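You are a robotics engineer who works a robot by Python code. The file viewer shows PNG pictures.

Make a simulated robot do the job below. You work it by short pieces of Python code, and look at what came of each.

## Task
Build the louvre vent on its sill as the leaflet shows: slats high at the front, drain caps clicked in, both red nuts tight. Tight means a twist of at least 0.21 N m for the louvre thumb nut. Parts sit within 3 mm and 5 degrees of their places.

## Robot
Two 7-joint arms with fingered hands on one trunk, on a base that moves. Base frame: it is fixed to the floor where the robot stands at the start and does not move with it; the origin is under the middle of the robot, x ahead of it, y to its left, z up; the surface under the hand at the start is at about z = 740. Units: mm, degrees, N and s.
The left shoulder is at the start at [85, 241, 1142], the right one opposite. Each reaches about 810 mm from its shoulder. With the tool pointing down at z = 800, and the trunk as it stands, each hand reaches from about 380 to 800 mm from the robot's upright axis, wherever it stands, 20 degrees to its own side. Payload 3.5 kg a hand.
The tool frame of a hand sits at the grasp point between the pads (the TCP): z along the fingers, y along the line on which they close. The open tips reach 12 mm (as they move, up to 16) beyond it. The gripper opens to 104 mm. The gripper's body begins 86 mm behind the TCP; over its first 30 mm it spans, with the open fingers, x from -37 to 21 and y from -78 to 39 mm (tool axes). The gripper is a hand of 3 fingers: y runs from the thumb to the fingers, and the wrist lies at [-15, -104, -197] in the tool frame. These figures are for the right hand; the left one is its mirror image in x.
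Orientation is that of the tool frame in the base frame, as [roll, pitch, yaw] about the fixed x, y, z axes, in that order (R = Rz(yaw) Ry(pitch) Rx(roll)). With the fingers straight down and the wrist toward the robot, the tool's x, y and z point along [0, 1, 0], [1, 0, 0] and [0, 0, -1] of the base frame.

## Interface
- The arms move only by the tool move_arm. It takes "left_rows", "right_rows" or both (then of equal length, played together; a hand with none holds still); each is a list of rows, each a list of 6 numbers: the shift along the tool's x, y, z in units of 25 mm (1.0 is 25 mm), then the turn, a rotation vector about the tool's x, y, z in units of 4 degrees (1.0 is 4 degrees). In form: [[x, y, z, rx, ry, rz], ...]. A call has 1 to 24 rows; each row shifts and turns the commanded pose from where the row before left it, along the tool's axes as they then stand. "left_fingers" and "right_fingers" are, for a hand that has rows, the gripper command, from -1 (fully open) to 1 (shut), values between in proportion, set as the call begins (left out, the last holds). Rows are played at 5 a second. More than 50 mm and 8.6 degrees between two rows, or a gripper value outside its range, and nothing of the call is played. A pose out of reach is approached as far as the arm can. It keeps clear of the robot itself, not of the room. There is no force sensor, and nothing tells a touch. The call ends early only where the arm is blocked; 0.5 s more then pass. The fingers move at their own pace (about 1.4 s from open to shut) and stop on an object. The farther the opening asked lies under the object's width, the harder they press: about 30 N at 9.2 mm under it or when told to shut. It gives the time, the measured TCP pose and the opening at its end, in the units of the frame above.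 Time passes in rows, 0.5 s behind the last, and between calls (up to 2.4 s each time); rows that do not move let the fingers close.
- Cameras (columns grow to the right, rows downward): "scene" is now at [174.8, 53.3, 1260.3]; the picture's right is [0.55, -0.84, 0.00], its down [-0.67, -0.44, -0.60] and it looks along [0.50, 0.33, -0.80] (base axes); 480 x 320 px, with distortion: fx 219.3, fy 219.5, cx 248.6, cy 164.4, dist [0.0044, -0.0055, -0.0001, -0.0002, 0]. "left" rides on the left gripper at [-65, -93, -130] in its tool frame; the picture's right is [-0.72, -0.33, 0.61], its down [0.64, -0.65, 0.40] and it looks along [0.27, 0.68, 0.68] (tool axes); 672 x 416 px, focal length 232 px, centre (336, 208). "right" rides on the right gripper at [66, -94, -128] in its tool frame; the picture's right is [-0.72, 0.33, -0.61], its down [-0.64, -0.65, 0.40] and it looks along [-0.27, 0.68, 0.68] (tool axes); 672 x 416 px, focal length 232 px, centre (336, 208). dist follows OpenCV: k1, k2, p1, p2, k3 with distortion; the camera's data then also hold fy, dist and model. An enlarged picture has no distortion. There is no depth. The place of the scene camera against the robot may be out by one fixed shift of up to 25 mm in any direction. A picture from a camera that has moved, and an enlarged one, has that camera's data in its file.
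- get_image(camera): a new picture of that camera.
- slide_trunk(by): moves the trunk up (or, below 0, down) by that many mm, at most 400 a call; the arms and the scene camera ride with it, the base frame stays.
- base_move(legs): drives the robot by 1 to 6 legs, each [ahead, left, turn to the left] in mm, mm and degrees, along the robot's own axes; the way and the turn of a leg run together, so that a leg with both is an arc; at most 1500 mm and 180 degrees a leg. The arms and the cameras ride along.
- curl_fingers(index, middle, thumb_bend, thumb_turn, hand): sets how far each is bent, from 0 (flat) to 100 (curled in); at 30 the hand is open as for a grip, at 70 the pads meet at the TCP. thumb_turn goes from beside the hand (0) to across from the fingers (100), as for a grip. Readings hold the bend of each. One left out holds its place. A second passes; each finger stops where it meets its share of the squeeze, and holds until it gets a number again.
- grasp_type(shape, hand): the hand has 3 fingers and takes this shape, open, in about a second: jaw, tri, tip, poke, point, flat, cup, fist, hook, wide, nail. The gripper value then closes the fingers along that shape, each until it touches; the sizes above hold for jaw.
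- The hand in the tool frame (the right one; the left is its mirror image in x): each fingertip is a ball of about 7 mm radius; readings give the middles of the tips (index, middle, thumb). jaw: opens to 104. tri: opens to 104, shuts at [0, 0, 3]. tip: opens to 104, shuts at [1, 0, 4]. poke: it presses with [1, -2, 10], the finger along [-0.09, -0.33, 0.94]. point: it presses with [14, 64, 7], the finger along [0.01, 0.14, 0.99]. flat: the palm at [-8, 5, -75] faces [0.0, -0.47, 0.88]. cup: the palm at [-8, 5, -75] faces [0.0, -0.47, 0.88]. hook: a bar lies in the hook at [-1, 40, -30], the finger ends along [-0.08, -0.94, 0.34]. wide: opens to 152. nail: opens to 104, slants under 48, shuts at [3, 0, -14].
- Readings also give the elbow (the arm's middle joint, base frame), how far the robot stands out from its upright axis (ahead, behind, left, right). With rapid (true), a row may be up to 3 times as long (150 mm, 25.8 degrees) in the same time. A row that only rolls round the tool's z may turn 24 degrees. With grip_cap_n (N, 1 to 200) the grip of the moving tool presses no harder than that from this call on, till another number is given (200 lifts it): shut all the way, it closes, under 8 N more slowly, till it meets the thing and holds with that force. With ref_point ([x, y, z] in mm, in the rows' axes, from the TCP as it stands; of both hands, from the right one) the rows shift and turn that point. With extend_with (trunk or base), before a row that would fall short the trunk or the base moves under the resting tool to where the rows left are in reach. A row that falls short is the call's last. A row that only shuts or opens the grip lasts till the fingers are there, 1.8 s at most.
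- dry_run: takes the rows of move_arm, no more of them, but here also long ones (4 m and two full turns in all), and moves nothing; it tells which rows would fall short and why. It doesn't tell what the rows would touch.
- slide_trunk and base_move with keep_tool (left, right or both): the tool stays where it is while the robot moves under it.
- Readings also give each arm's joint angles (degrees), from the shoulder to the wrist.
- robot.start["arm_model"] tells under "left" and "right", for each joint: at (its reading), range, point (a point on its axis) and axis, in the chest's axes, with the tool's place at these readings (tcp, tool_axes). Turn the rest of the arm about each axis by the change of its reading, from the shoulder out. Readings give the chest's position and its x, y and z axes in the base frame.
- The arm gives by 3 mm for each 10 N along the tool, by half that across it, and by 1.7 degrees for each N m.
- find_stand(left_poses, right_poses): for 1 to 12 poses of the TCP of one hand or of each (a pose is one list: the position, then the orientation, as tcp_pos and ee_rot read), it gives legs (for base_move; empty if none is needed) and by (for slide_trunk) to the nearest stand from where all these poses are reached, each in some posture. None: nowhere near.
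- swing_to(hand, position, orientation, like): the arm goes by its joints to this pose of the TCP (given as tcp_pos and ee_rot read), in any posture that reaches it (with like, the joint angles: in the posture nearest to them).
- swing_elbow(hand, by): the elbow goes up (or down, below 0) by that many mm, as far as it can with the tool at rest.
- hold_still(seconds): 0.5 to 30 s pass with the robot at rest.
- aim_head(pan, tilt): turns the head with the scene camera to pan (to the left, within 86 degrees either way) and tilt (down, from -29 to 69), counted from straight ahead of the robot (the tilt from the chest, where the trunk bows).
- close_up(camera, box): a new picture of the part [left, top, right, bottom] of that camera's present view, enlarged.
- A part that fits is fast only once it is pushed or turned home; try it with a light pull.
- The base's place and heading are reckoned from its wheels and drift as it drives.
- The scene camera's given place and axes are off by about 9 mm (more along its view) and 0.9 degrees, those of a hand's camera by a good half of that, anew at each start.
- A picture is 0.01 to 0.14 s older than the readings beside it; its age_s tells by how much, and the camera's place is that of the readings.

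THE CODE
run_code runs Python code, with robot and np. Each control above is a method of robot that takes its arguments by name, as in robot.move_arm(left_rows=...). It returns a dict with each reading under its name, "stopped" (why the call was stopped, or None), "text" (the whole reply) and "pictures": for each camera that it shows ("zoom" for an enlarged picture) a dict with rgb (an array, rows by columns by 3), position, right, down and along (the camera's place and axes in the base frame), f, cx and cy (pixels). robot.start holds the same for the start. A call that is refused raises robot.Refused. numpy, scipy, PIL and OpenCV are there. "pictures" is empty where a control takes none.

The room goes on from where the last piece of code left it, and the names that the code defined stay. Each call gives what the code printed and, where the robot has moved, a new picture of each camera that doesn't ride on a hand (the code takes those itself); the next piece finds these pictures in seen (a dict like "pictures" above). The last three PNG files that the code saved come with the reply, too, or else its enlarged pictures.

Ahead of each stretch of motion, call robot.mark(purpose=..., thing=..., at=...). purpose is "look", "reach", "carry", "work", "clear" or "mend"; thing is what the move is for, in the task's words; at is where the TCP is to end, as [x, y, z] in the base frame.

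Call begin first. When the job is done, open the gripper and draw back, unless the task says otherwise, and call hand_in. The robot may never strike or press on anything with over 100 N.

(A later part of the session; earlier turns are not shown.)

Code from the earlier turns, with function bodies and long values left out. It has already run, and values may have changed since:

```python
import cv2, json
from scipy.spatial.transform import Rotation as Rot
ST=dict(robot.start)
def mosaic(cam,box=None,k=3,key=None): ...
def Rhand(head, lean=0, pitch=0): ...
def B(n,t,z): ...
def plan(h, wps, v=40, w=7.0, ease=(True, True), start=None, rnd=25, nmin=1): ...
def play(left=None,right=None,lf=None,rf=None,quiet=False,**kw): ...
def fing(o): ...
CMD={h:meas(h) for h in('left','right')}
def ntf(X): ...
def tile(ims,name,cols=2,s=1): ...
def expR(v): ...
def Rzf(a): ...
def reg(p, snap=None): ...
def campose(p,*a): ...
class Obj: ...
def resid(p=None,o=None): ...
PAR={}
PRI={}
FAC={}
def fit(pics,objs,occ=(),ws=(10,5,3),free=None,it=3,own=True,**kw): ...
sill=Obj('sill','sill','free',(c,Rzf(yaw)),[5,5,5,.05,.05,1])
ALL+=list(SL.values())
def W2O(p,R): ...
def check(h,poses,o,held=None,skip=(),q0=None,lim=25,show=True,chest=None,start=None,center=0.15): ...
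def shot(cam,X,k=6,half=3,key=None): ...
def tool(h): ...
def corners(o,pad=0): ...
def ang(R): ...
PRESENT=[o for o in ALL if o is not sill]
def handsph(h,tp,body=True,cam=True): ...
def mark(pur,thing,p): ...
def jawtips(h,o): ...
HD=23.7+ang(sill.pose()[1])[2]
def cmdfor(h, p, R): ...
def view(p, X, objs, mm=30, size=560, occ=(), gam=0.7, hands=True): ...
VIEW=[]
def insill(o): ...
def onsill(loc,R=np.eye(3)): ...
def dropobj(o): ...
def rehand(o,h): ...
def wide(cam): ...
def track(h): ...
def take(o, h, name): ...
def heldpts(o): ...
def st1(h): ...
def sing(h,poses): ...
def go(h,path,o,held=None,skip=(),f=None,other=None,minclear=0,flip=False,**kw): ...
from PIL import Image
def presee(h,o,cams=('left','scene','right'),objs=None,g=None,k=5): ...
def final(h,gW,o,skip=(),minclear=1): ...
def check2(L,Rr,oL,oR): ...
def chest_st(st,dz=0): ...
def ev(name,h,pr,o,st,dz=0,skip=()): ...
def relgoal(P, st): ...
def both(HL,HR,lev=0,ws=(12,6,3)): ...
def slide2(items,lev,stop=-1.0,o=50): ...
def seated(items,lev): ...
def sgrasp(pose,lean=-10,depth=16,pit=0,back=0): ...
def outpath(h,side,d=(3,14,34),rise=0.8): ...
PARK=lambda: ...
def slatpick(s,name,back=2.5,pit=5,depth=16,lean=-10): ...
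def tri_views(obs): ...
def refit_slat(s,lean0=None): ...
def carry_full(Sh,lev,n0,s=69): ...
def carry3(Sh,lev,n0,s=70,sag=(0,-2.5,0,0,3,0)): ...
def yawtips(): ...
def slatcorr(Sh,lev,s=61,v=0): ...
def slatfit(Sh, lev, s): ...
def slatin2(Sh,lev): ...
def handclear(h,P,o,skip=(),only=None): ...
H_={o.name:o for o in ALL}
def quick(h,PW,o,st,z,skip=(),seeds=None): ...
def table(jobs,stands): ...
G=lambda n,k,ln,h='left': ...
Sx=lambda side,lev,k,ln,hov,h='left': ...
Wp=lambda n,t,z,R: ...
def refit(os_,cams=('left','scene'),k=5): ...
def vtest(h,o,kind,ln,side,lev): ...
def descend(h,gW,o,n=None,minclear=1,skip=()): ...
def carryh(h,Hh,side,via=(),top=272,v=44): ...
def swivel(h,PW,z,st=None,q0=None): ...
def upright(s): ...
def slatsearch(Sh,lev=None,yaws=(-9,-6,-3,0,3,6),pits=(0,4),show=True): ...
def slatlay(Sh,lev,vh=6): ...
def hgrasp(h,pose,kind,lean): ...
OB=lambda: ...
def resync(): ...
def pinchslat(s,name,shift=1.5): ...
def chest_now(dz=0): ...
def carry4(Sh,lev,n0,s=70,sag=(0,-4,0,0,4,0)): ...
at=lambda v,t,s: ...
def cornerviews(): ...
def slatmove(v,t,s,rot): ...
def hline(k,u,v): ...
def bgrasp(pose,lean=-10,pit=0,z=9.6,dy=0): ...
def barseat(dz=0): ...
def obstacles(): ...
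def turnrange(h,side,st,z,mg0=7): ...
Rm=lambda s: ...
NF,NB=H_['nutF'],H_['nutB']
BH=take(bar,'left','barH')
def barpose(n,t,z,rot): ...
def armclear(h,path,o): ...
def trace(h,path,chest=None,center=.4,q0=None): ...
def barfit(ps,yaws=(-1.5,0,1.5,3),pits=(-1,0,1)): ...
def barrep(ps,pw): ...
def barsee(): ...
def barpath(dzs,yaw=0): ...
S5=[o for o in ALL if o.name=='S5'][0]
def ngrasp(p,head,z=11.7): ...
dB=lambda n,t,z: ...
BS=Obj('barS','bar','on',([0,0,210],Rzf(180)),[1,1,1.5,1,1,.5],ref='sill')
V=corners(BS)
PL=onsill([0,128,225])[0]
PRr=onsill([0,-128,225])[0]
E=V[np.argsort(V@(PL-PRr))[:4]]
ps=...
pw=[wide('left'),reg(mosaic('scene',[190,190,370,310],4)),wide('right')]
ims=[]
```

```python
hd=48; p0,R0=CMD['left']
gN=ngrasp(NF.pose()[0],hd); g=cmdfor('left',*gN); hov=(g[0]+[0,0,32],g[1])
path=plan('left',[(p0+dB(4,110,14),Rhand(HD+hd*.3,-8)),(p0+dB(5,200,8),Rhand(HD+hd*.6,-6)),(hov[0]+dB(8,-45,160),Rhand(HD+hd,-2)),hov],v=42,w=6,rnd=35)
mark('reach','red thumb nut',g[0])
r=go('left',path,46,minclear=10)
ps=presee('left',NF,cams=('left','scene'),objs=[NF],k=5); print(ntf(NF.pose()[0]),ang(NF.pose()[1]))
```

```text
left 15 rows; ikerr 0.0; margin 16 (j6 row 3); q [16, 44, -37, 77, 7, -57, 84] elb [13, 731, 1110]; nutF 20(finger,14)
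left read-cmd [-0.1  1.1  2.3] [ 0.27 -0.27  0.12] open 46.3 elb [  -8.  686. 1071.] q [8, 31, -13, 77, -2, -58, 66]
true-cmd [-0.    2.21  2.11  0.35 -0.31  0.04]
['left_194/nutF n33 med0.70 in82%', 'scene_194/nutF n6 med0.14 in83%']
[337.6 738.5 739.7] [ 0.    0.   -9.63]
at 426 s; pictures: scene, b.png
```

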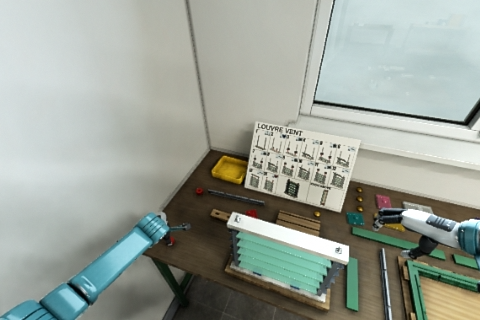

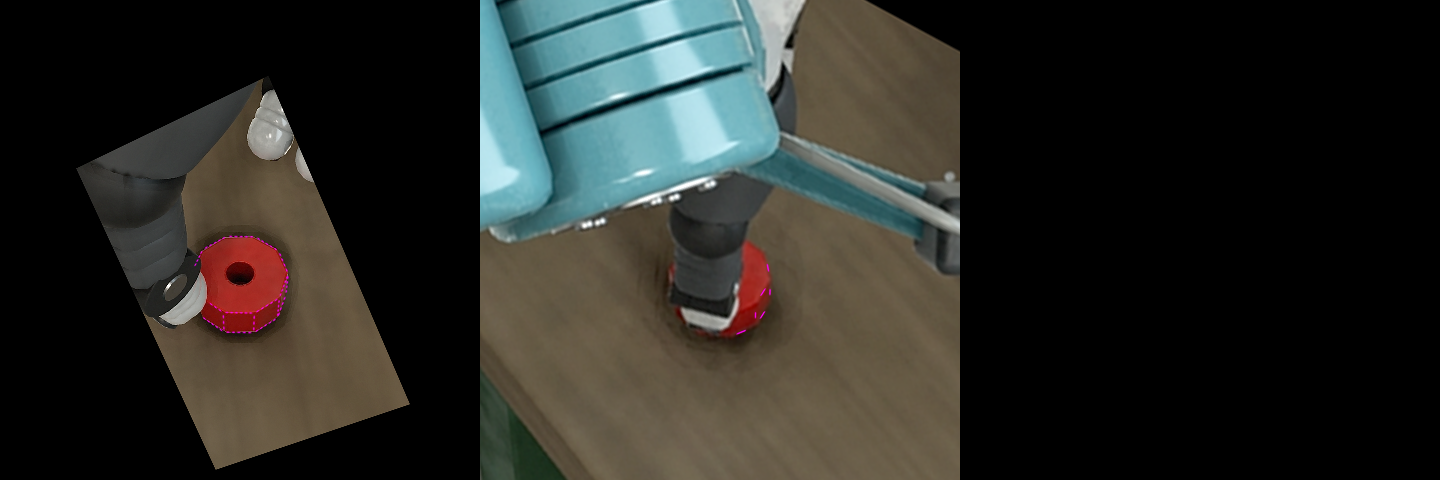

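```python
def ndown(o,hd,op=46,z=11.9):
    gN=ngrasp(o.pose()[0],hd,z); g=cmdfor('left',*gN); p=CMD['left'][0]; print((g[0]-p).round(2))
    path=[(np.r_[g[0][:2]+(p-g[0])[:2]*s2,g[0][2]+(p-g[0])[2]*s],g[1]) for s,s2 in((.8,.4),(.5,0),(.22,0),(.06,0),(0,0))]
    r=go('left',path,op,minclear=.5)
    pl=shot('left',corners(o),5,14); pw=wide('left'); fit([pl,pw],[o,H_['cblock']],ALL,ws=(8,4,3),free=[pl['d']],seg=20); track('left')
    tp,tR=tool('left'); T=np.array(ST['left_fingertips'])@tR.T+tp; print(((T-o.pose()[0])@(tR@np.diag([1,1,-1]))).round(1),resid(o=o.name)); tile([view(pl,o.pose()[0]+[0,0,12],[o],35,500)],'a.png',1)
ndown(NF,48)
```

```text
[  0.81  -2.24 -33.86]
left 5 rows; ikerr 0.0; margin 50 (j2 row 4); q [10, 27, -14, 67, -5, -51, 67] elb [2, 667, 1065]; nutF 2(finger,2), table 2(finger,4)
left read-cmd [0.3 1.1 3.2] [ 0.38 -0.22  0.04] open 46.3 elb [   2.  669. 1067.] q [10, 28, -14, 68, -6, -52, 68]
true-cmd [-0.51  2.06  2.02  0.4  -0.16  0.04]
[[ -7.7  28.9  11.8]
 [  8.9  28.9  11.2]
 [ -0.9 -31.6  11.7]] ['scene_3/nutF n19 med0.17 in95%', 'left_3/nutF n19 med0.07 in100%', 'scene_5/nutF n20 med0.22 in90%', 'left_99/nutF n11 med0.24 in100%', 'left_125/nutF n10 med0.45 in100%', 'left_187/nutF n18 med0.12 in72%', 'left_188/nutF n15 med0.25 in100%', 'scene_188/nutF n10 med1.49 in40%', 'left_194/nutF n33 med0.70 in82%', 'scene_194/nutF n6 med0.14 in83%', 'left_195/nutF n46 med0.71 in74%', 'left_195/nutF n20 med0.16 in85%']
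at 428 s; pictures: scene, a.png
```

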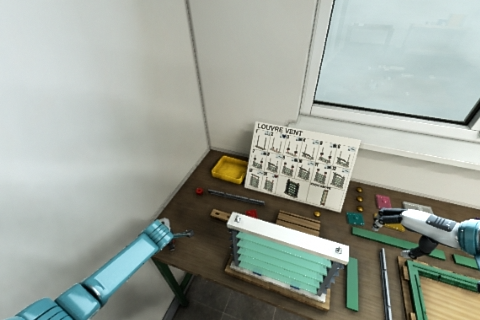

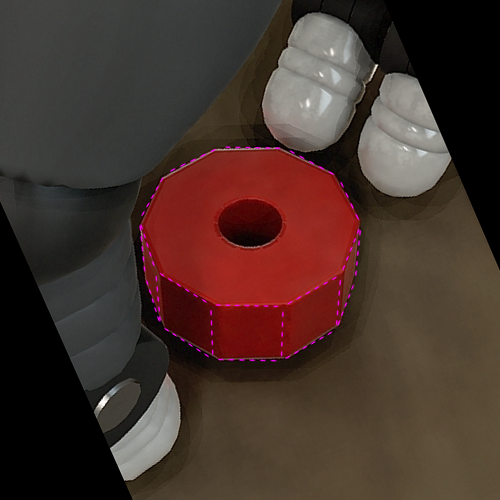

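```python
play(left=[CMD['left']]*3,lf=1,grip_cap_n=16,quiet=True); st1('left'); print(ST['left_fingertips'])
pw=wide('left'); fit([pw],[H_['cblock'],sill],[NF],ws=(6,3),free=[pw['d']],seg=30); track('left')
N1=take(NF,'left','nut1'); pl=shot('left',corners(N1),6,10); fit([pl],[N1],ALL,ws=(16,8,4,3),seg=14); print(PAR[N1.pn],ntf(N1.pose()[0]),ang(N1.pose()[1]),resid(o=N1.name))
tile([view(pl,N1.pose()[0]+[0,0,12],[N1],32,600)],'a.png',1)
```

```text
left read-cmd [0.1 1.3 3.3] [ 0.38 -0.22  0.14] open 22.5 elb [   2.  669. 1067.] q [10, 28, -14, 68, -6, -52, 68]
[[-5.9, 18.1, 4.5], [11.6, 16.8, 4.5], [0.2, -18.2, 2.7]]
true-cmd [-1.05  1.77  2.04  0.41 -0.18  0.13]
[ 1.71  1.59 15.66 -0.52  1.49  6.14] [337.6 738.9 739.5] [-0.44  1.52 -3.49] ['left_196/nut1 n36 med0.10 in92%']
at 430 s; pictures: scene, a.png
```

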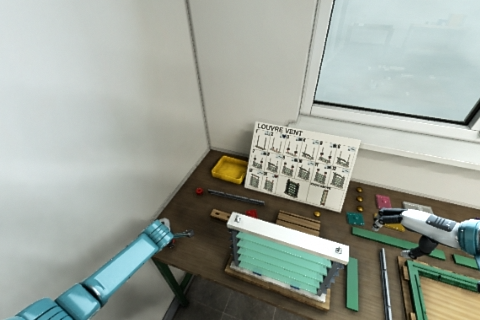

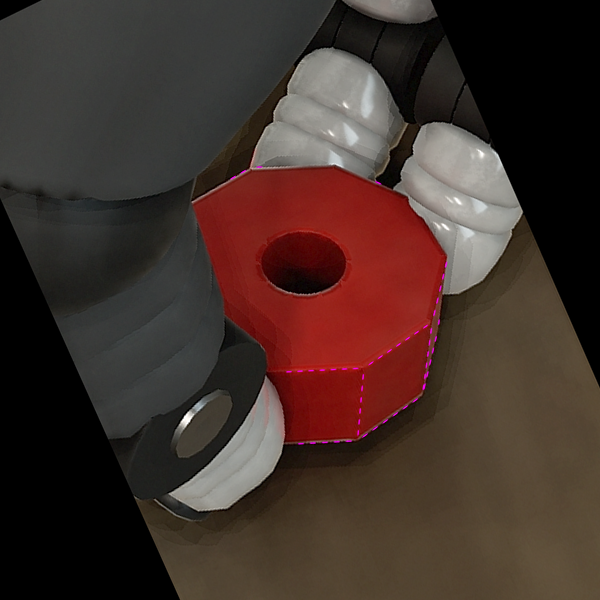

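```python
def nuttool(o,side,z,head,off=(0,0)):
    v=PAR[o.pn]; Rl=o.R0@expR(v[3:]); Rt=Rhand(HD+head,0); a=Rt@Rl[:,2]; ax=np.cross(a,[0,0,1.]); Rc=Rot.from_rotvec(ax/np.linalg.norm(ax)*np.arcsin(np.linalg.norm(ax))).as_matrix(); Rt=Rc@Rt
    return onsill([off[0],128*side+off[1],z])[0]-Rt@v[:3],Rt
p0,R0=CMD['left']; g=cmdfor('left',*nuttool(N1,-1,253,15)); print(ntf(g[0]))
path=plan('left',[(p0+dB(0,0,45),R0),(p0+dB(8,-45,200),Rhand(HD+46,-2)),(Wp(352,560,1062,None)[0],Rhand(HD+32,-3)),(g[0]+dB(0,70,22),Rhand(HD+17,0)),g],v=42,w=6,rnd=35)
q,b=check('left',path,24,held=heldpts(N1),lim=60,center=.15); print(len(path)); check2(path[-5:],[CMD['right']],24,63)
mark('carry','red thumb nut',cmdfor('left',*nuttool(N1,-1,228,15))[0])
r=go('left',path,24,held=heldpts(N1),skip=('table',),minclear=8)
def nutsee(o,side,show=True,ws=(12,6,3),inhand=True):
    if inhand: rehand(o,'left')
    c=onsill([0,128*side,240])[0]; X=np.vstack([corners(o),c+[0,0,-20]])
    ps=[shot('left',X,5,14),shot('right',X,6,12),shot('scene',X,6,8)]; pw=[wide('left'),reg(mosaic('scene',[190,190,370,310],4)),wide('right')]
    fit(ps+pw,[sill,BS]+[x for x in ALL if x.geo in('holder',)],ALL+[o],ws=(8,4,3),free=[p['d'] for p in ps],seg=30); track('left')
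    fit(ps,[o],ALL,ws=ws,seg=14); p,a=insill(o); print('in hand',PAR[o.pn].round(2),'at stud',(p-[0,128*side,0]).round(2),a,resid(o=o.name))
    if show: tile([view(p_,c+[0,0,max(0,p[2]-240)+5],[o],32,480) for p_ in ps],'b.png',3)
    return ps
ps=nutsee(N1,-1)
```

```text
[ 346.3  213.5 1036.3]
left 19 rows; ikerr 0.0; margin 2 (j6 row 10); q [66, -4, -81, 88, 24, -105, 95] elb [206, 480, 1199]; postR 7(held,18), table 8(held,0), barS 25(held,18), postL 31(held,11), R5 41(held,18), S5 45(thumb,18), R5_rib 52(held,18)
19
between arms [179, 141, 105, 80, 66]
left 19 rows; ikerr 0.0; margin 3 (j6 row 11); q [71, -4, -86, 88, 31, -102, 100] elb [216, 483, 1221]; postR 7(held,18)
every row is in reach
left fingertips at the last pose, as now bent (base frame): [[249.0, 341.0, 1033.0], [238.0, 354.0, 1033.0], [217.0, 323.0, 1033.0]] {'postR': (np.float64(6.897928787399735), 'held', 18)} sing 418
Traceback (most recent call last):
  File "code283", line 8, in <module>
    r=go('left',path,24,held=heldpts(N1),skip=('table',),minclear=8)
  File "code86", line 6, in go
    if not t.startswith('every') or bad or ((q[1]>97 or sg<312) and not flip): print(t,bad,'sing',sg); raise RuntimeError('not played')
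                                                                                                       ^^^^^^^^^^^^^^^^^^^^^^^^^^^^^^^^
RuntimeError: not played
at 430 s; pictures: scene
```

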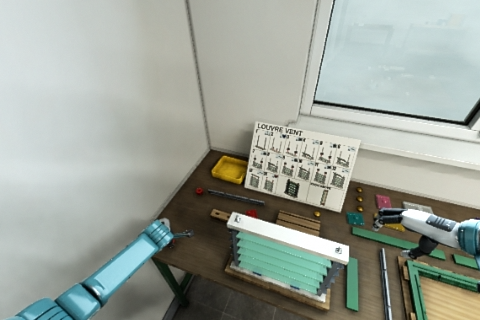

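```python
g=cmdfor('left',*nuttool(N1,-1,253,5))
path=plan('left',[(p0+dB(0,0,45),R0),(p0+dB(10,-40,200),Rhand(HD+28,-2)),(Wp(355,570,1056,None)[0],Rhand(HD+8,-4)),(g[0]+dB(0,70,16),Rhand(HD+3,-2)),g],v=42,w=6,rnd=35)
for c in (0,.15,.4): q,b=check('left',path,24,held=heldpts(N1),lim=60,center=c)
q=trace('left',path[::2],center=.1)
print('turn'); turn=[W2O(*nuttool(N1,-1,230,a)) for a in range(5,-150,-10)]
q=trace('left',turn,center=.1,q0=q); print(sing('left',turn))
```

```text
left 19 rows; ikerr 0.0; margin 8 (j6 row 15); q [45, -9, -59, 92, -2, -104, 63] elb [145, 463, 1120]; postR 7(held,18), table 8(held,0), postL 25(held,11), barS 25(held,18), R5 41(held,18), S5 43(thumb,18), R5_rib 52(held,18), L5 59(held,11)
left 19 rows; ikerr 0.0; margin 10 (j6 row 15); q [56, -3, -70, 92, 12, -103, 76] elb [182, 487, 1157]; postR 7(held,18), table 8(held,0), postL 25(held,11), barS 25(held,18), R5 41(held,18), S5 43(thumb,18), R5_rib 52(held,18), L5 59(held,11)
left 19 rows; ikerr 0.0; margin 15 (j6 row 15); q [67, -1, -82, 92, 26, -99, 88] elb [211, 500, 1202]; postR 7(held,18), table 8(held,0), postL 25(held,11), barS 25(held,18), R5 41(held,18), S5 43(thumb,18), wall 47(forearm,8), R5_rib 52(held,18), L5 59(held,11)
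[339. 739. 774.] 0.0 [9, 29, -14, 73, -3, -55, 66] elb [  -4.  677. 1069.] wr [258. 673. 972.] sh [ -62.  535. 1330.]
[342. 726. 849.] 0.0 [5, 36, -12, 92, 5, -65, 60] elb [ -22.  709. 1085.] wr [ 253.  672. 1047.] sh [ -62.  535. 1330.]
[347. 704. 929.] 0.0 [5, 44, -10, 106, 17, -72, 53] elb [ -23.  742. 1112.] wr [ 247.  670. 1126.] sh [ -62.  535. 1330.]
[351. 654. 990.] 0.0 [10, 47, -12, 117, 25, -79, 48] elb [  -5.  753. 1127.] wr [ 245.  641. 1187.] sh [ -62.  535. 1330.]
[ 354.  589. 1042.] 0.0 [21, 46, -18, 123, 31, -87, 46] elb [  33.  747. 1135.] wr [ 247.  599. 1238.] sh [ -62.  535. 1330.]
[ 353.  511. 1055.] 0.0 [31, 38, -30, 125, 26, -96, 50] elb [  76.  709. 1124.] wr [ 247.  527. 1251.] sh [ -62.  535. 1330.]
[ 351.  428. 1054.] 0.0 [38, 27, -42, 123, 18, -102, 56] elb [ 116.  653. 1115.] wr [ 244.  445. 1250.] sh [ -62.  535. 1330.]
[ 348.  345. 1053.] 0.0 [43, 15, -52, 115, 12, -106, 60] elb [ 146.  588. 1116.] wr [ 242.  362. 1250.] sh [ -62.  535. 1330.]
[ 346.  262. 1047.] 0.0 [48, 2, -60, 103, 7, -106, 65] elb [ 161.  519. 1126.] wr [ 240.  278. 1243.] sh [ -62.  535. 1330.]
[ 346.  214. 1036.] 0.0 [50, -6, -64, 92, 4, -104, 69] elb [ 163.  476. 1136.] wr [ 238.  224. 1232.] sh [ -62.  535. 1330.]
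turn
[ 346.  216. 1015.] 0.0 [48, -5, -66, 92, 4, -101, 71] elb [ 158.  482. 1129.] wr [ 236.  225. 1210.] sh [ -62.  535. 1330.]
[ 346.  216. 1015.] 0.0 [49, -1, -66, 95, 9, -95, 64] elb [ 164.  502. 1130.] wr [ 239.  245. 1210.] sh [ -62.  535. 1330.]
[ 345.  217. 1015.] 0.0 [50, 3, -67, 97, 15, -89, 57] elb [ 169.  522. 1135.] wr [ 245.  263. 1210.] sh [ -62.  535. 1330.]
[ 345.  217. 1015.] 0.0 [52, 6, -68, 98, 21, -83, 49] elb [ 175.  539. 1141.] wr [ 255.  280. 1210.] sh [ -62.  535. 1330.]
[ 345.  217. 1015.] 0.0 [54, 9, -68, 98, 28, -76, 40] elb [ 181.  555. 1149.] wr [ 267.  295. 1210.] sh [ -62.  535. 1330.]
[ 345.  218. 1015.] 0.0 [56, 12, -69, 97, 37, -70, 30] elb [ 186.  566. 1159.] wr [ 282.  308. 1210.] sh [ -62.  535. 1330.]
[ 345.  218. 1015.] 0.0 [58, 13, -70, 94, 46, -65, 18] elb [ 192.  574. 1169.] wr [ 298.  318. 1210.] sh [ -62.  535. 1330.]
[ 345.  219. 1015.] 0.0 [61, 14, -71, 91, 56, -61, 5] elb [ 197.  576. 1179.] wr [ 317.  325. 1210.] sh [ -62.  535. 1330.]
[ 346.  219. 1015.] 0.0 [63, 13, -71, 86, 67, -60, -10] elb [ 202.  574. 1187.] wr [ 336.  329. 1210.] sh [ -62.  535. 1330.]
[ 346.  219. 1015.] 0.0 [64, 12, -71, 80, 76, -62, -26] elb [ 207.  566. 1193.] wr [ 355.  329. 1210.] sh [ -62.  535. 1330.]
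[ 346.  220. 1015.] 0.0 [65, 9, -70, 74, 84, -65, -41] elb [ 210.  553. 1198.] wr [ 375.  326. 1210.] sh [ -62.  535. 1330.]
[ 347.  220. 1015.] 0.0 [66, 6, -69, 66, 90, -71, -54] elb [ 214.  535. 1204.] wr [ 393.  320. 1210.] sh [ -62.  535. 1330.]
[ 347.  220. 1015.] 0.0 [68, 1, -69, 57, 94, -77, -68] elb [ 217.  512. 1213.] wr [ 410.  310. 1210.] sh [ -62.  535. 1330.]
[ 348.  220. 1015.] 0.0 [70, -4, -68, 47, 96, -84, -81] elb [ 218.  485. 1224.] wr [ 425.  298. 1210.] sh [ -62.  535. 1330.]
[ 348.  220. 1015.] 0.0 [73, -11, -68, 33, 96, -91, -95] elb [ 215.  449. 1241.] wr [ 438.  283. 1210.] sh [ -62.  535. 1330.]
[ 348.  220. 1015.] 39.3 [79, -21, -68, 4, 95, -97, -118] elb [ 204.  399. 1278.] wr [ 459.  304. 1213.] sh [ -62.  535. 1330.]
[690, 674, 661, 651, 644, 641, 642, 647, 655, 667, 681, 698, 716, 735, 754, 773]
at 430 s; pictures: none, as the robot has not moved
```

```python
r=go('left',path,24,held=heldpts(N1),skip=('table',),minclear=5); print(ST['left_fingertips'])
def nutsee(o,side,show=True,ws=(12,6,3),inhand=True):
    if inhand: rehand(o,'left')
    c=onsill([0,128*side,240])[0]; X=np.vstack([corners(o),c+[0,0,-20]])
    ps=[shot('left',X,5,14),shot('right',X,6,12),shot('scene',X,6,8)]; pw=[wide('left'),reg(mosaic('scene',[190,190,370,310],4)),wide('right')]
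    fit(ps+pw,[sill,BS]+[x for x in ALL if x.geo in('holder',)],ALL+[o],ws=(8,4,3),free=[p['d'] for p in ps],seg=30); track('left')
    fit(ps,[o],ALL,ws=ws,seg=14); p,a=insill(o); print('in hand',PAR[o.pn].round(2),'at stud',(p-[0,128*side,0]).round(2),a,resid(o=o.name))
    if show: tile([view(p_,c+[0,0,max(0,p[2]-240)+5],[o],32,480) for p_ in ps],'b.png',3)
    return ps
ps=nutsee(N1,-1)
```

```text
left 19 rows; ikerr 0.0; margin 15 (j6 row 15); q [67, -1, -82, 92, 26, -99, 88] elb [211, 500, 1202]; postR 7(held,18)
left read-cmd [ 0.5 -1.   0.2] [ 0.52 -0.1   0.25] open 0.1 elb [ 179.  487. 1156.] q [55, -4, -70, 92, 11, -103, 76]
[[-7.0, 6.5, 4.6], [10.4, 3.2, 3.3], [0.2, -0.8, 2.0]]
true-cmd [ 0.57  0.41 -0.13  0.56 -0.18  0.26]
in hand [ 2.23  3.08 16.2   1.2  -2.02  3.36] at stud [  2.39  -1.1  250.32] [  1.97  -3.15 -48.6 ] ['left_197/nut1 n8 med0.36 in75%', 'right_197/nut1 n3 med0.60 in67%']
at 434 s; pictures: scene, b.png
```

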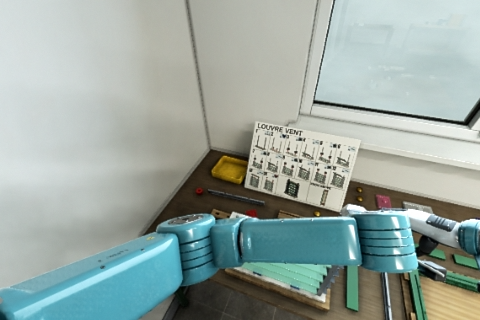

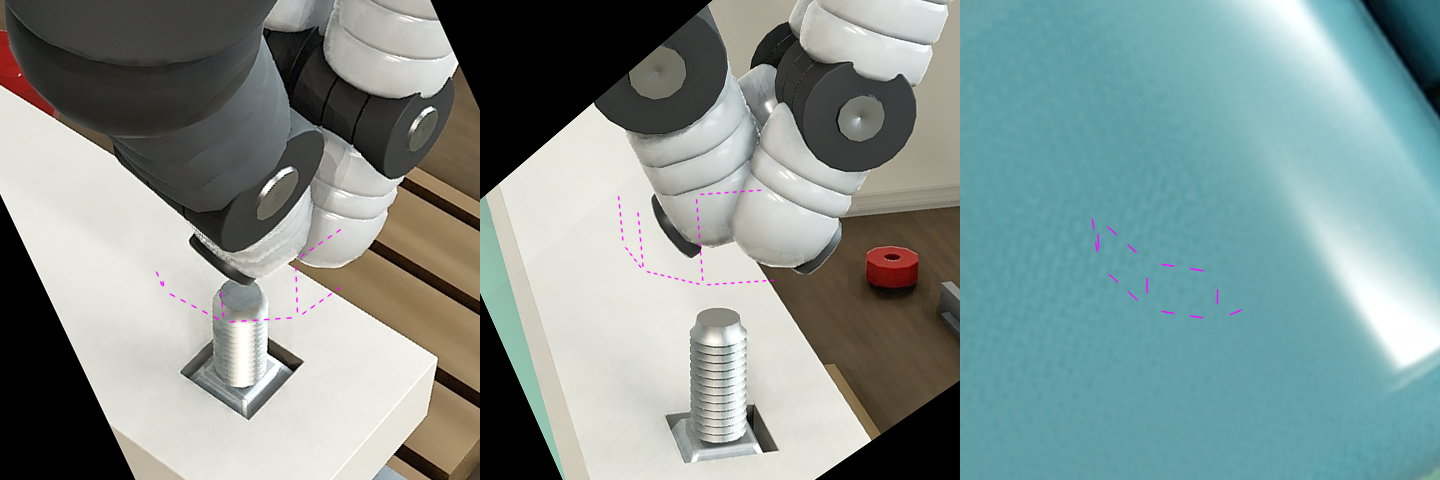

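```python
dropobj(N1)
pl=wide('left'); pr=wide('right'); psn=reg(mosaic('scene',[0,120,480,320],3))
Image.fromarray(pl['rgb']).save('a.png'); Image.fromarray(pr['rgb']).save('b.png'); Image.fromarray(psn['rgb']).save('c.png')
```

```text
at 434 s; pictures: a.png, b.png, c.png
```

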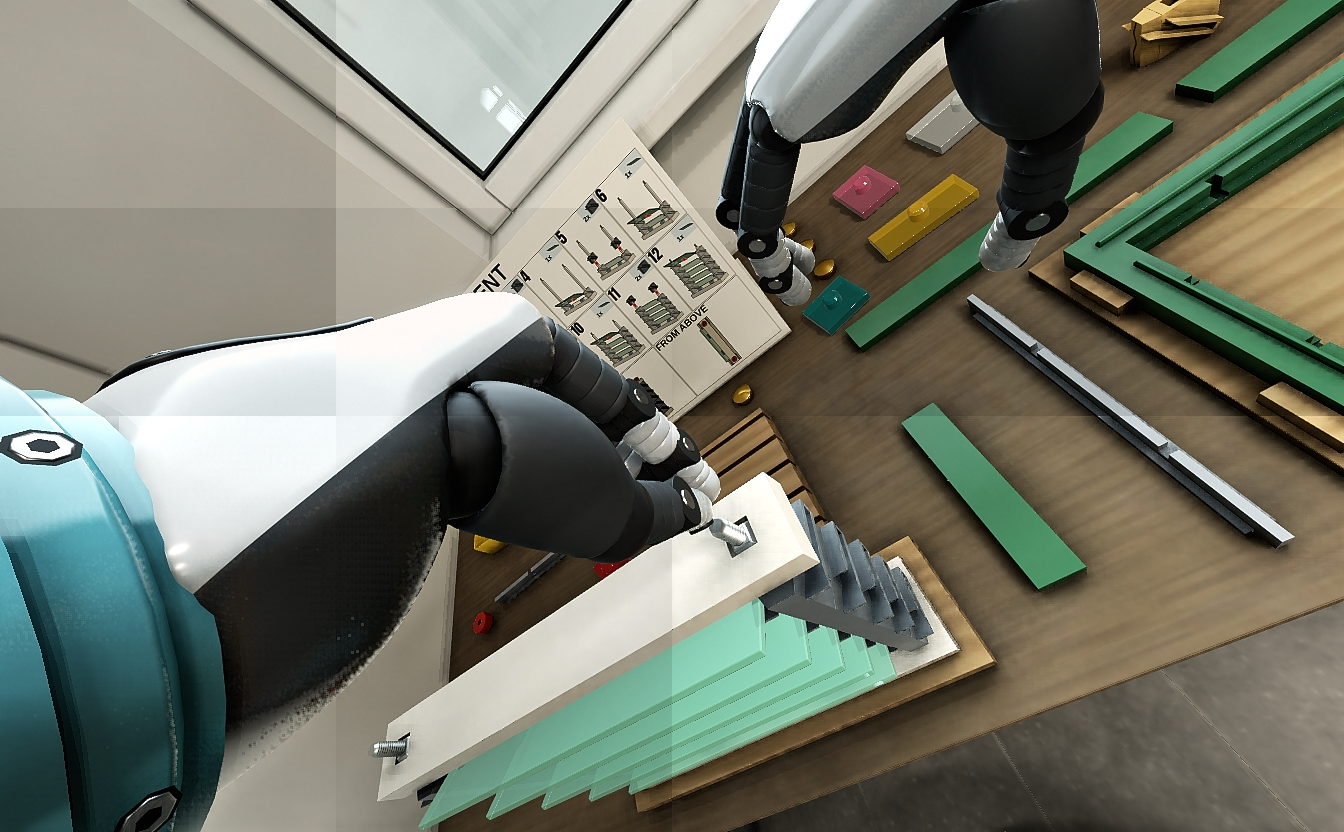

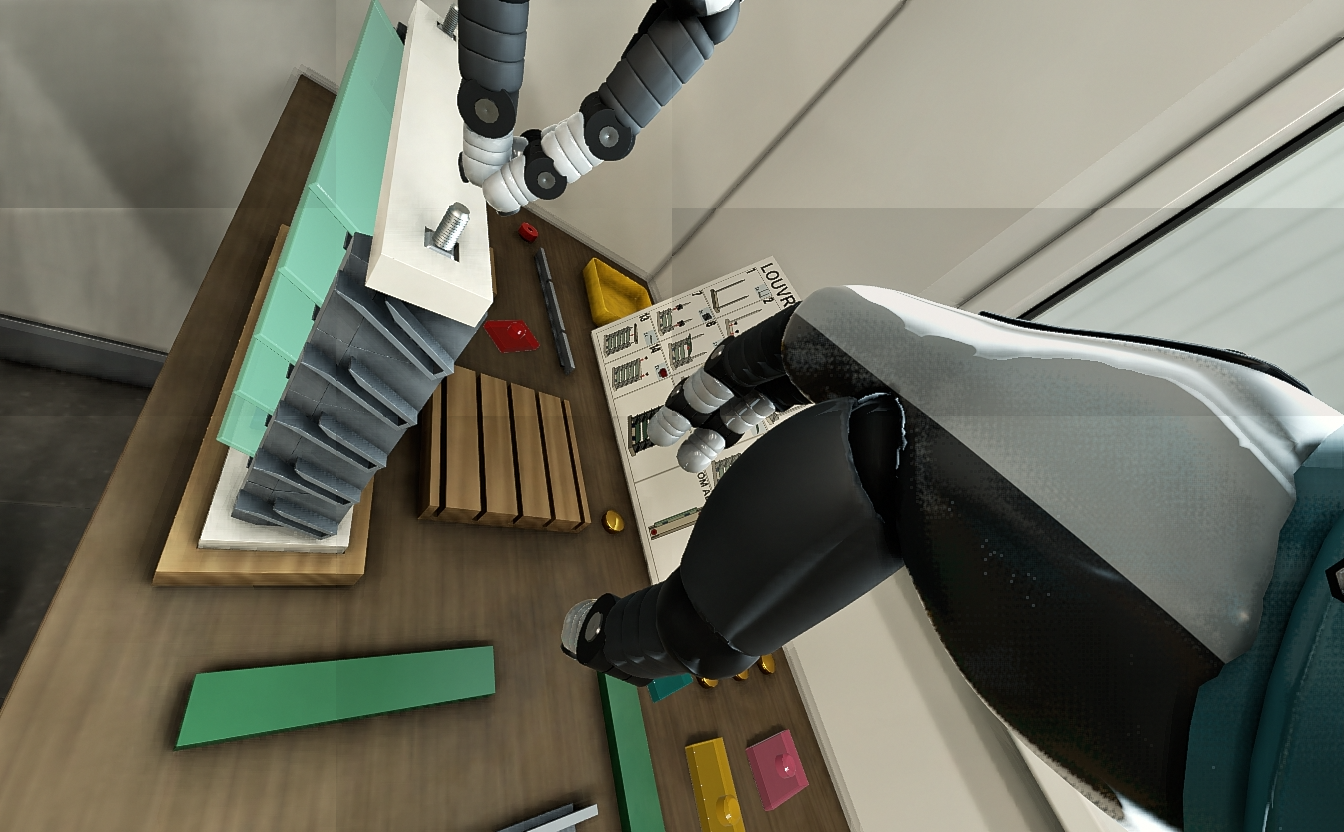

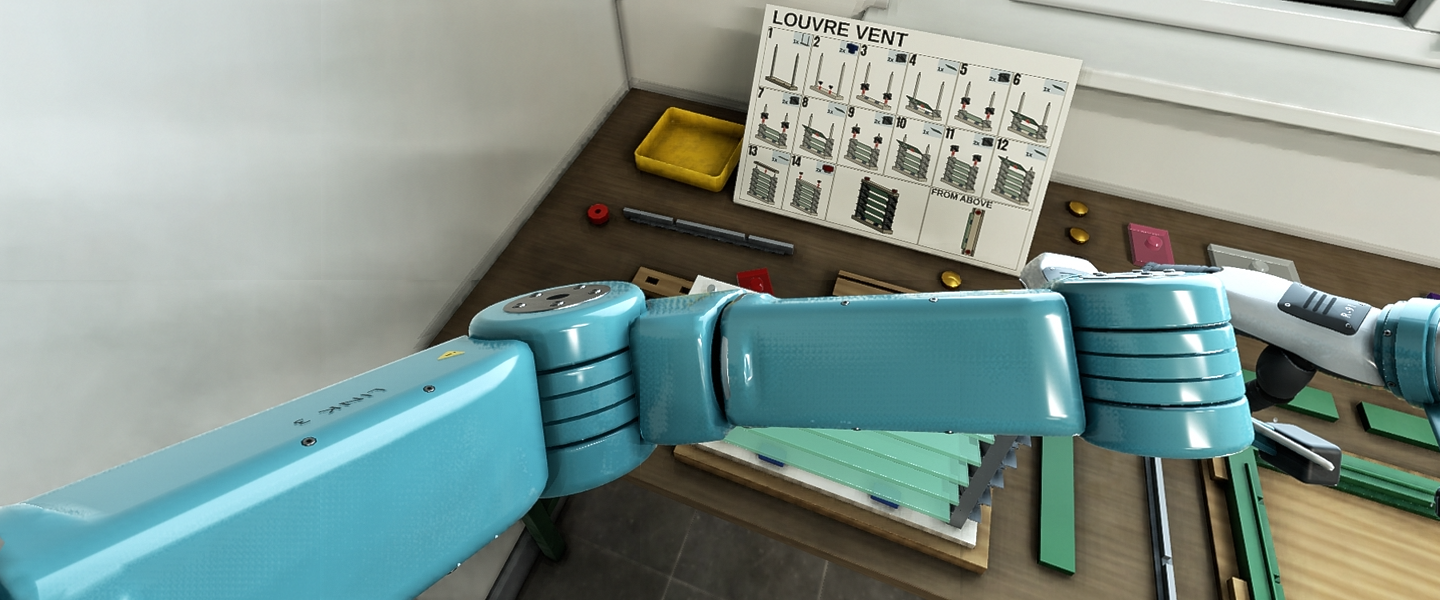

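```python
X=B(337.6,738.5,750)
for p in (pl,pr,psn):
    o,R=campose(p); Y=(X-o)@R; print(p['cam'] if 'cam' in p else '',ntf(o),(Y[0]/Y[2]*p['f']+p['cx']).round(),(Y[1]/Y[2]*p['f']+p['cy']).round())
def reds(p):
    a=p['rgb'].astype(int); m=((a[...,0]>a[...,1]*2.2)&(a[...,0]>a[...,2]*2.2)&(a[...,0]>45)).astype(np.uint8); n,l,s,c=cv2.connectedComponentsWithStats(m); o,R=campose(p); out=[]
    for i in range(1,n):
        if s[i,4]>=8:
            d=R@np.array([(c[i,0]+.5-p['cx'])/p['f'],(c[i,1]+.5-p['cy'])/p['f'],1]); out.append((int(s[i,4]),c[i].round().tolist(),ntf(o+d*(750-o[2])/d[2]).round().tolist()))
    return out
for p in (pl,pr,psn): print(reds(p))
```

```text
left [ 256.6  140.7 1164.5] 488.0 838.0
right [ 300.9   33.8 1106.9] 350.0 139.0
scene [  44.2  329.6 1490.7] 509.0 364.0
[(20, [704.0, 323.0], [788.0, 241.0, 750.0]), (20, [734.0, 358.0], [692.0, 229.0, 750.0]), (312, [607.0, 568.0], [540.0, 498.0, 750.0]), (312, [482.0, 622.0], [589.0, 756.0, 750.0])]
[(229, [528.0, 231.0], [588.0, 756.0, 750.0]), (1252, [511.0, 335.0], [534.0, 483.0, 750.0]), (32, [663.0, 373.0], [822.0, 535.0, 750.0]), (21, [654.0, 532.0], [693.0, 231.0, 750.0])]
[(40, [828.0, 168.0], [789.0, 450.0, 750.0]), (321, [598.0, 212.0], [589.0, 752.0, 750.0]), (10, [978.0, 212.0], [770.0, 218.0, 750.0]), (10, [968.0, 251.0], [691.0, 226.0, 750.0]), (648, [756.0, 280.0], [549.0, 492.0, 750.0])]
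at 434 s; pictures: none, as the robot has not moved
```

```python
z=robot.close_up(camera='right',box=[120,20,240,120])['pictures']['zoom']; z2=robot.close_up(camera='left',box=[180,340,310,416])['pictures']['zoom']
tile([z['rgb'],z2['rgb']],'a.png',2)
```

```text
at 434 s; pictures: a.png
```

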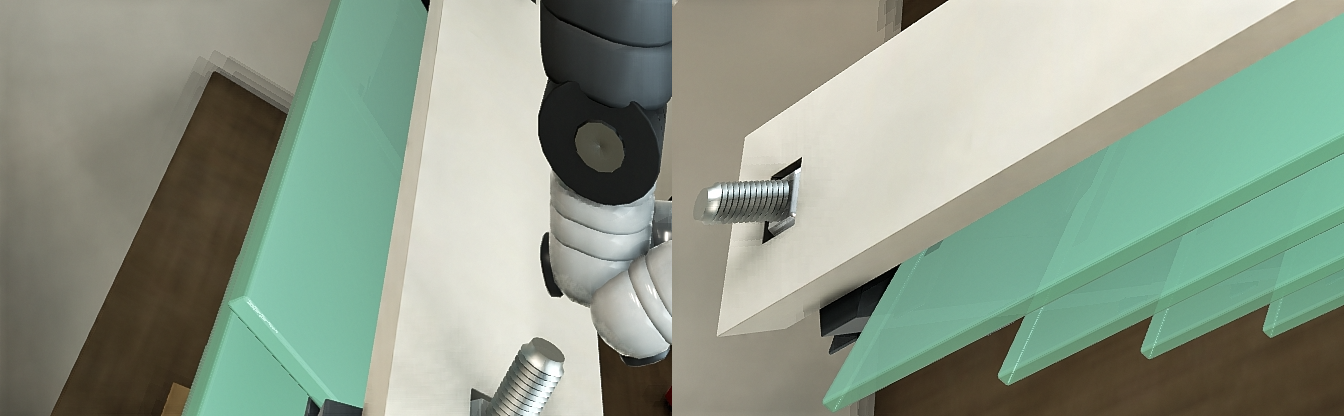

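```python
p0,R0=CMD['left']
path=plan('left',[(p0+dB(2,60,16),Rhand(HD+4,-2)),(Wp(355,560,1052,None)[0],Rhand(HD+10,-4)),Wp(352,660,985,Rhand(HD+28,-2))],v=45,w=6,rnd=35)
mark('mend','red thumb nut',path[-1][0])
r=go('left',path,46,f=fing(46),minclear=10)
pl=wide('left'); psn=reg(mosaic('scene',[0,120,480,320],3)); pr=wide('right')
for p in (pl,pr,psn): print(reds(p))
Image.fromarray(pl['rgb']).save('a.png'); Image.fromarray(psn['rgb']).save('c.png')
```

```text
left 13 rows; ikerr 0.0; margin 12 (j6 row 0); q [40, 69, -57, 115, 30, -71, 81] elb [34, 807, 1233]; wall 13(forearm,12), postR 24(finger,0)
left read-cmd [-0.6  0.7  3.3] [ 0.48  0.12 -0.06] open 46.0 elb [  24.  800. 1211.] q [30, 66, -45, 116, 29, -74, 76]
[(28, [1022.0, 6.0], [927.0, 421.0, 750.0]), (326, [1076.0, 46.0], [819.0, 409.0, 750.0]), (27, [949.0, 55.0], [919.0, 491.0, 750.0]), (19, [902.0, 74.0], [938.0, 537.0, 750.0]), (11, [1067.0, 86.0], [773.0, 429.0, 750.0]), (24, [1068.0, 94.0], [762.0, 432.0, 750.0]), (9, [1021.0, 101.0], [784.0, 460.0, 750.0]), (21, [1022.0, 109.0], [773.0, 463.0, 750.0]), (17, [950.0, 152.0], [766.0, 524.0, 750.0]), (5872, [1089.0, 314.0], [534.0, 489.0, 750.0]), (11, [1149.0, 303.0], [529.0, 459.0, 750.0]), (548, [752.0, 369.0], [590.0, 752.0, 750.0]), (3012, [1274.0, 411.0], [440.0, 440.0, 750.0])]
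[(223, [528.0, 231.0], [586.0, 755.0, 750.0]), (1258, [511.0, 335.0], [532.0, 482.0, 750.0]), (31, [663.0, 373.0], [820.0, 536.0, 750.0]), (19, [653.0, 532.0], [692.0, 231.0, 750.0])]
[(39, [828.0, 168.0], [790.0, 450.0, 750.0]), (314, [598.0, 213.0], [588.0, 752.0, 750.0]), (10, [978.0, 212.0], [770.0, 218.0, 750.0]), (11, [968.0, 252.0], [691.0, 225.0, 750.0]), (665, [756.0, 281.0], [549.0, 491.0, 750.0])]
at 437 s; pictures: scene, a.png, c.png
```

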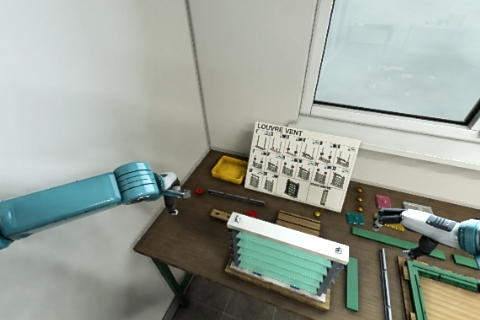

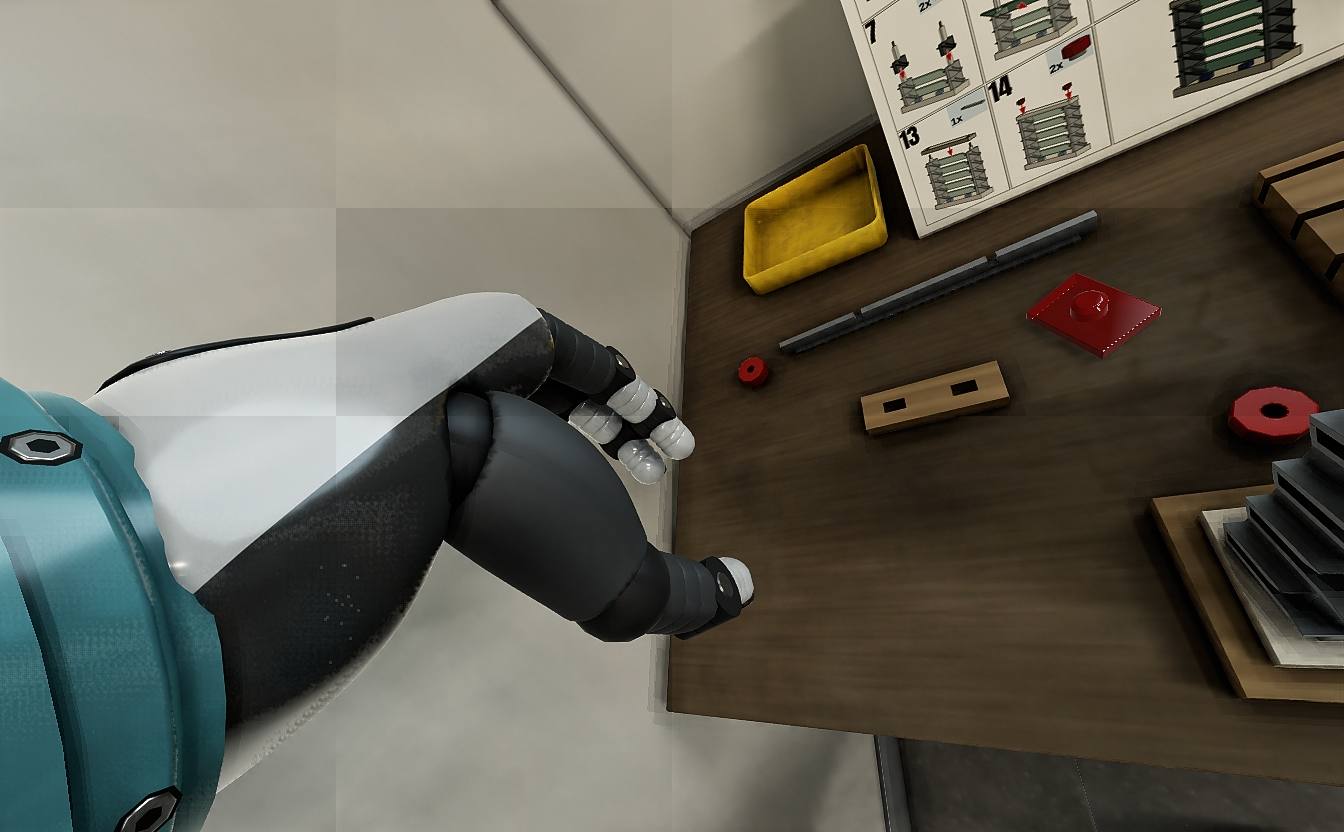

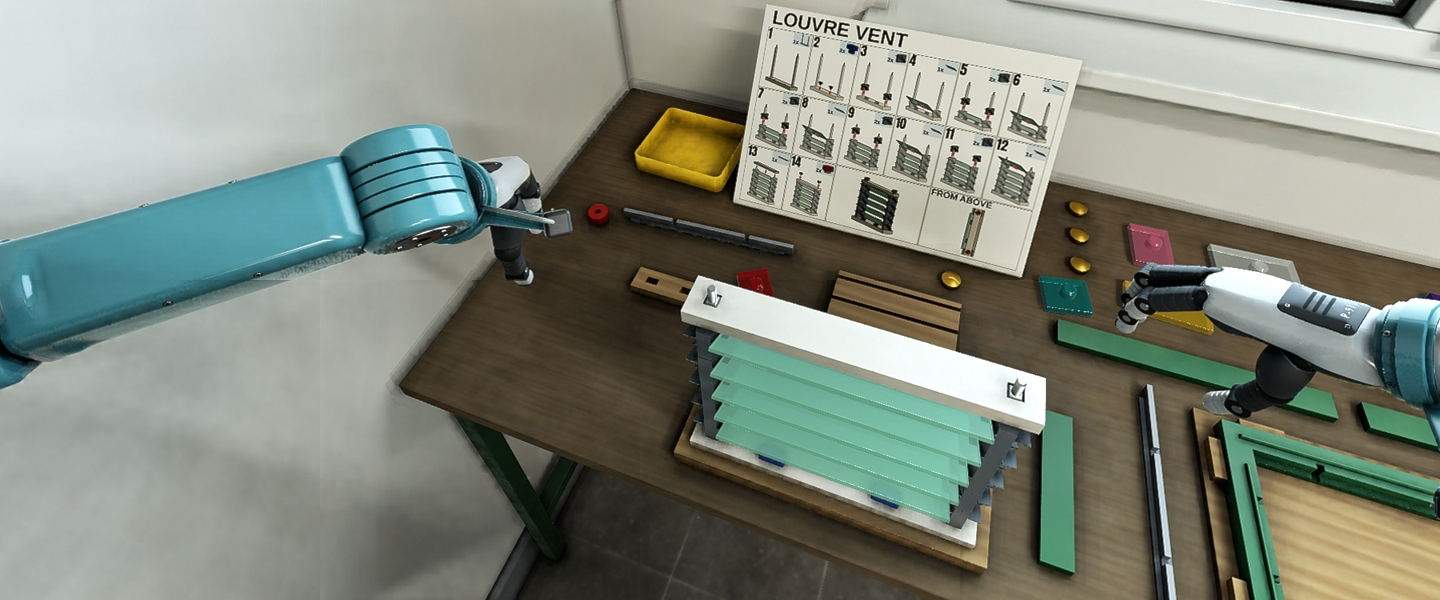

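```python
print(NF.kind,PAR[NF.pn],PRI[NF.pn],NF.ref)
fit([pl,psn],OB()+[NB],ALL,ws=(8,4,3),free=[pl['d'],psn['d']],seg=30); track('left')
o,R=campose(pl); d=R@np.array([(1275-pl['cx'])/pl['f'],(410-pl['cy'])/pl['f'],1]); X=o+d*(757.5-o[2])/d[2]; print(ntf(X),X)
pz=shot('left',[X+[20,20,0],X-[20,20,18],X+[20,-20,0],X+[-20,20,0]],6,10)
tile([view(pz,X,[],45,600)],'a.png',1)
```

```text
table [ 12.29 811.96  14.07] (array([ 11.54, 811.85,  13.9 ]), array([40., 40., 40.])) None
true-cmd [-1.56  1.18  1.64  0.44 -0.   -0.1 ]
[437.6 441.9 757.5] [223.1  580.57 757.5 ]
at 437 s; pictures: a.png
```

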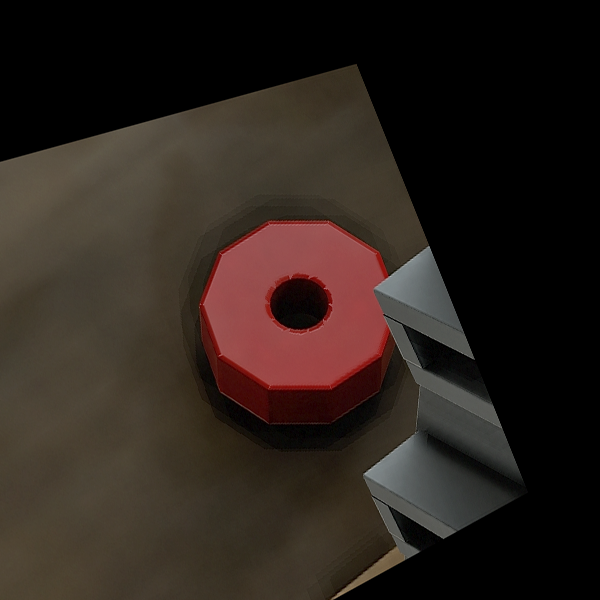

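```python
best=None
NF2=Obj('nutF2','nut','table',[X[0],X[1],0.],[10,10,40]); ALL.append(NF2); PRESENT.append(NF2)
for a in (0,9,18,27):
    dropobj(NF2); PAR[NF2.pn]=np.array([X[0],X[1],a*1.]); PRI[NF2.pn]=(PAR[NF2.pn].copy(),np.array([10,10,40.])); fit([pz],[NF2],ALL,ws=(12,6,3),seg=14)
    sc=sum((abs(f['f']())<1).sum() for k,f in FAC.items() if k[0]=='e' and f['o']==NF2.name); print(a,sc,PAR[NF2.pn])
    if best is None or sc>best[0]: best=(sc,PAR[NF2.pn].copy())
dropobj(NF2); PAR[NF2.pn]=best[1]; fit([pz],[NF2],ALL,ws=(4,3),seg=14); print(ntf(NF2.pose()[0]),resid(o='nutF2'))
tile([view(pz,X,[NF2],35,500,occ=ALL)],'a.png',1)
O=obstacles(); print(O['board'],O['rack'],O['tile'])
zc=ST['chest position'][2]
for z in (zc,1250,1180,1120):
    print(z,[(a,)+tuple(int(x) if not isinstance(x,str) else x for x in quick('left',ngrasp(NF2.pose()[0],a),0,(-100,290),z)) for a in (-80,-95,-110,-125)])
```

```text
0 68 [222.58 580.83   0.56]
9 66 [222.57 580.82   0.57]
18 28 [222.6  580.54  19.77]
27 63 [222.56 580.83  36.23]
[437.3 442.4 739.7] ['left_198/nutF2 n69 med0.35 in99%']
(array([182.64, 452.17, 749.59]), array([[ 0.92, -0.39,  0.  ],
       [ 0.39,  0.92,  0.  ],
       [-0.  , -0.  ,  1.  ]]), array([ 48., 164.,  10.])) (array([347.42, 491.06, 751.65]), array([[ 0.92, -0.4 ,  0.  ],
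       [ 0.4 ,  0.92,  0.  ],
       [ 0.  ,  0.  ,  1.  ]]), array([79.5, 82. , 12. ])) (array([294.13, 660.97, 750.65]), array([[ 0.92, -0.4 ,  0.  ],
       [ 0.4 ,  0.92,  0.  ],
       [ 0.  ,  0.  ,  1.  ]]), array([30., 30., 11.]))
1330.7 [(-80, -1, 0, 0, 0, ''), (-95, -1, 0, 0, 0, ''), (-110, -1, 0, 0, 0, ''), (-125, -1, 0, 0, 0, '')]
1250 [(-80, 28, 4, 627, 45, 'postL'), (-95, -2, 4, 649, 34, 'postL'), (-110, -1, 0, 0, 0, ''), (-125, -1, 0, 0, 0, '')]
1180 [(-80, 49, 6, 582, 53, 'postL'), (-95, 40, 6, 604, 60, 'postL'), (-110, 30, 4, 629, 55, 'postL'), (-125, 11, 4, 655, 32, 'postL')]
1120 [(-80, 47, 6, 545, 57, 'postL'), (-95, 39, 6, 568, 68, 'postL'), (-110, 31, 6, 594, 71, 'postL'), (-125, 22, 6, 620, 64, 'postL')]
at 437 s; pictures: a.png
```

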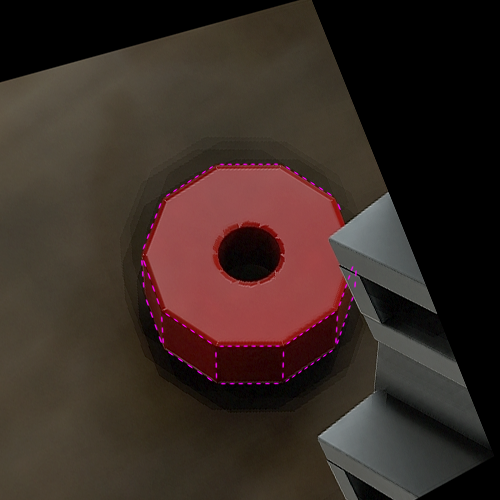

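```python
print(list(H_.keys())); print([o.name for o in PRESENT])
def drawbox(im,b,p,col=(255,0,255)):
    Hm=np.linalg.inv(VIEW[-1][1]); c,Rb,h=b; o,R=campose(p)
    S=[np.array([x,y,z]) for x in(-1,1) for y in(-1,1) for z in(-1,1)]
    def pj(X):
        Y=(X-o)@R; return cv2.perspectiveTransform(np.array([[[Y[0]/Y[2]*p['f']+p['cx']-.5,Y[1]/Y[2]*p['f']+p['cy']-.5]]]),Hm)[0,0]
    for i,a in enumerate(S):
        for b_ in S[i+1:]:
            if abs(a-b_).sum()==2: cv2.line(im,tuple(pj(c+Rb@(a*h)).round().astype(int)),tuple(pj(c+Rb@(b_*h)).round().astype(int)),col,1,cv2.LINE_AA)
ims=[]
for p in (pl,pr):
    im=view(p,B(460,410,755),[NF2],110,700,occ=ALL)
    for n in ('rack','board','tile'): drawbox(im,O[n],p)
    ims.append(im)
tile(ims,'a.png',2)
C,r=handsph('left',jawtips('left',38)); print([(c.round(0).tolist(),round(float(x),1)) for c,x in zip(C,r) if c[1]>0 and c[2]>-45 and c[0]<0]); print(C[-2:],r[-2:])
c,Rb,h=O['rack']; print([ntf(c+Rb@(np.array([x,y,1])*h)) for x in(-1,1) for y in(-1,1)])
```

```text
['sill', 'h7', 'h1', 'h2', 'h4', 'h3', 'cblock', 'bar', 'nutF', 'nutB', 'slat3', 'slat4', 'slat5', 'cap1', 'cap2', 'R1', 'L1', 'S1', 'hR1', 'L2', 'R2']
['cblock', 'nutB', 'cap1', 'cap2', 'R1', 'L1', 'S1', 'L2', 'R2', 'S2', 'R3', 'L3', 'S3', 'L4', 'R4', 'S4', 'L5', 'R5', 'S5', 'barS', 'nutF2']
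[([-6.0, 26.0, 4.0], 7.5), ([-6.0, 28.0, -1.0], 7.8), ([-7.0, 31.0, -5.0], 8.0), ([-7.0, 33.0, -10.0], 8.2), ([-8.0, 36.0, -14.0], 8.5), ([-8.0, 36.0, -14.0], 8.5), ([-8.0, 37.0, -21.0], 8.8), ([-9.0, 38.0, -27.0], 9.0), ([-9.0, 39.0, -33.0], 9.2), ([-10.0, 40.0, -40.0], 9.5), ([-10.0, 40.0, -40.0], 9.5)]
[[ -69. -102. -137.]
 [ -35.  -95. -150.]] [22. 14.]
[array([436. , 228. , 763.7]), array([436. , 392. , 763.7]), array([595. , 228. , 763.7]), array([595. , 392. , 763.7])]
at 437 s; pictures: a.png
```

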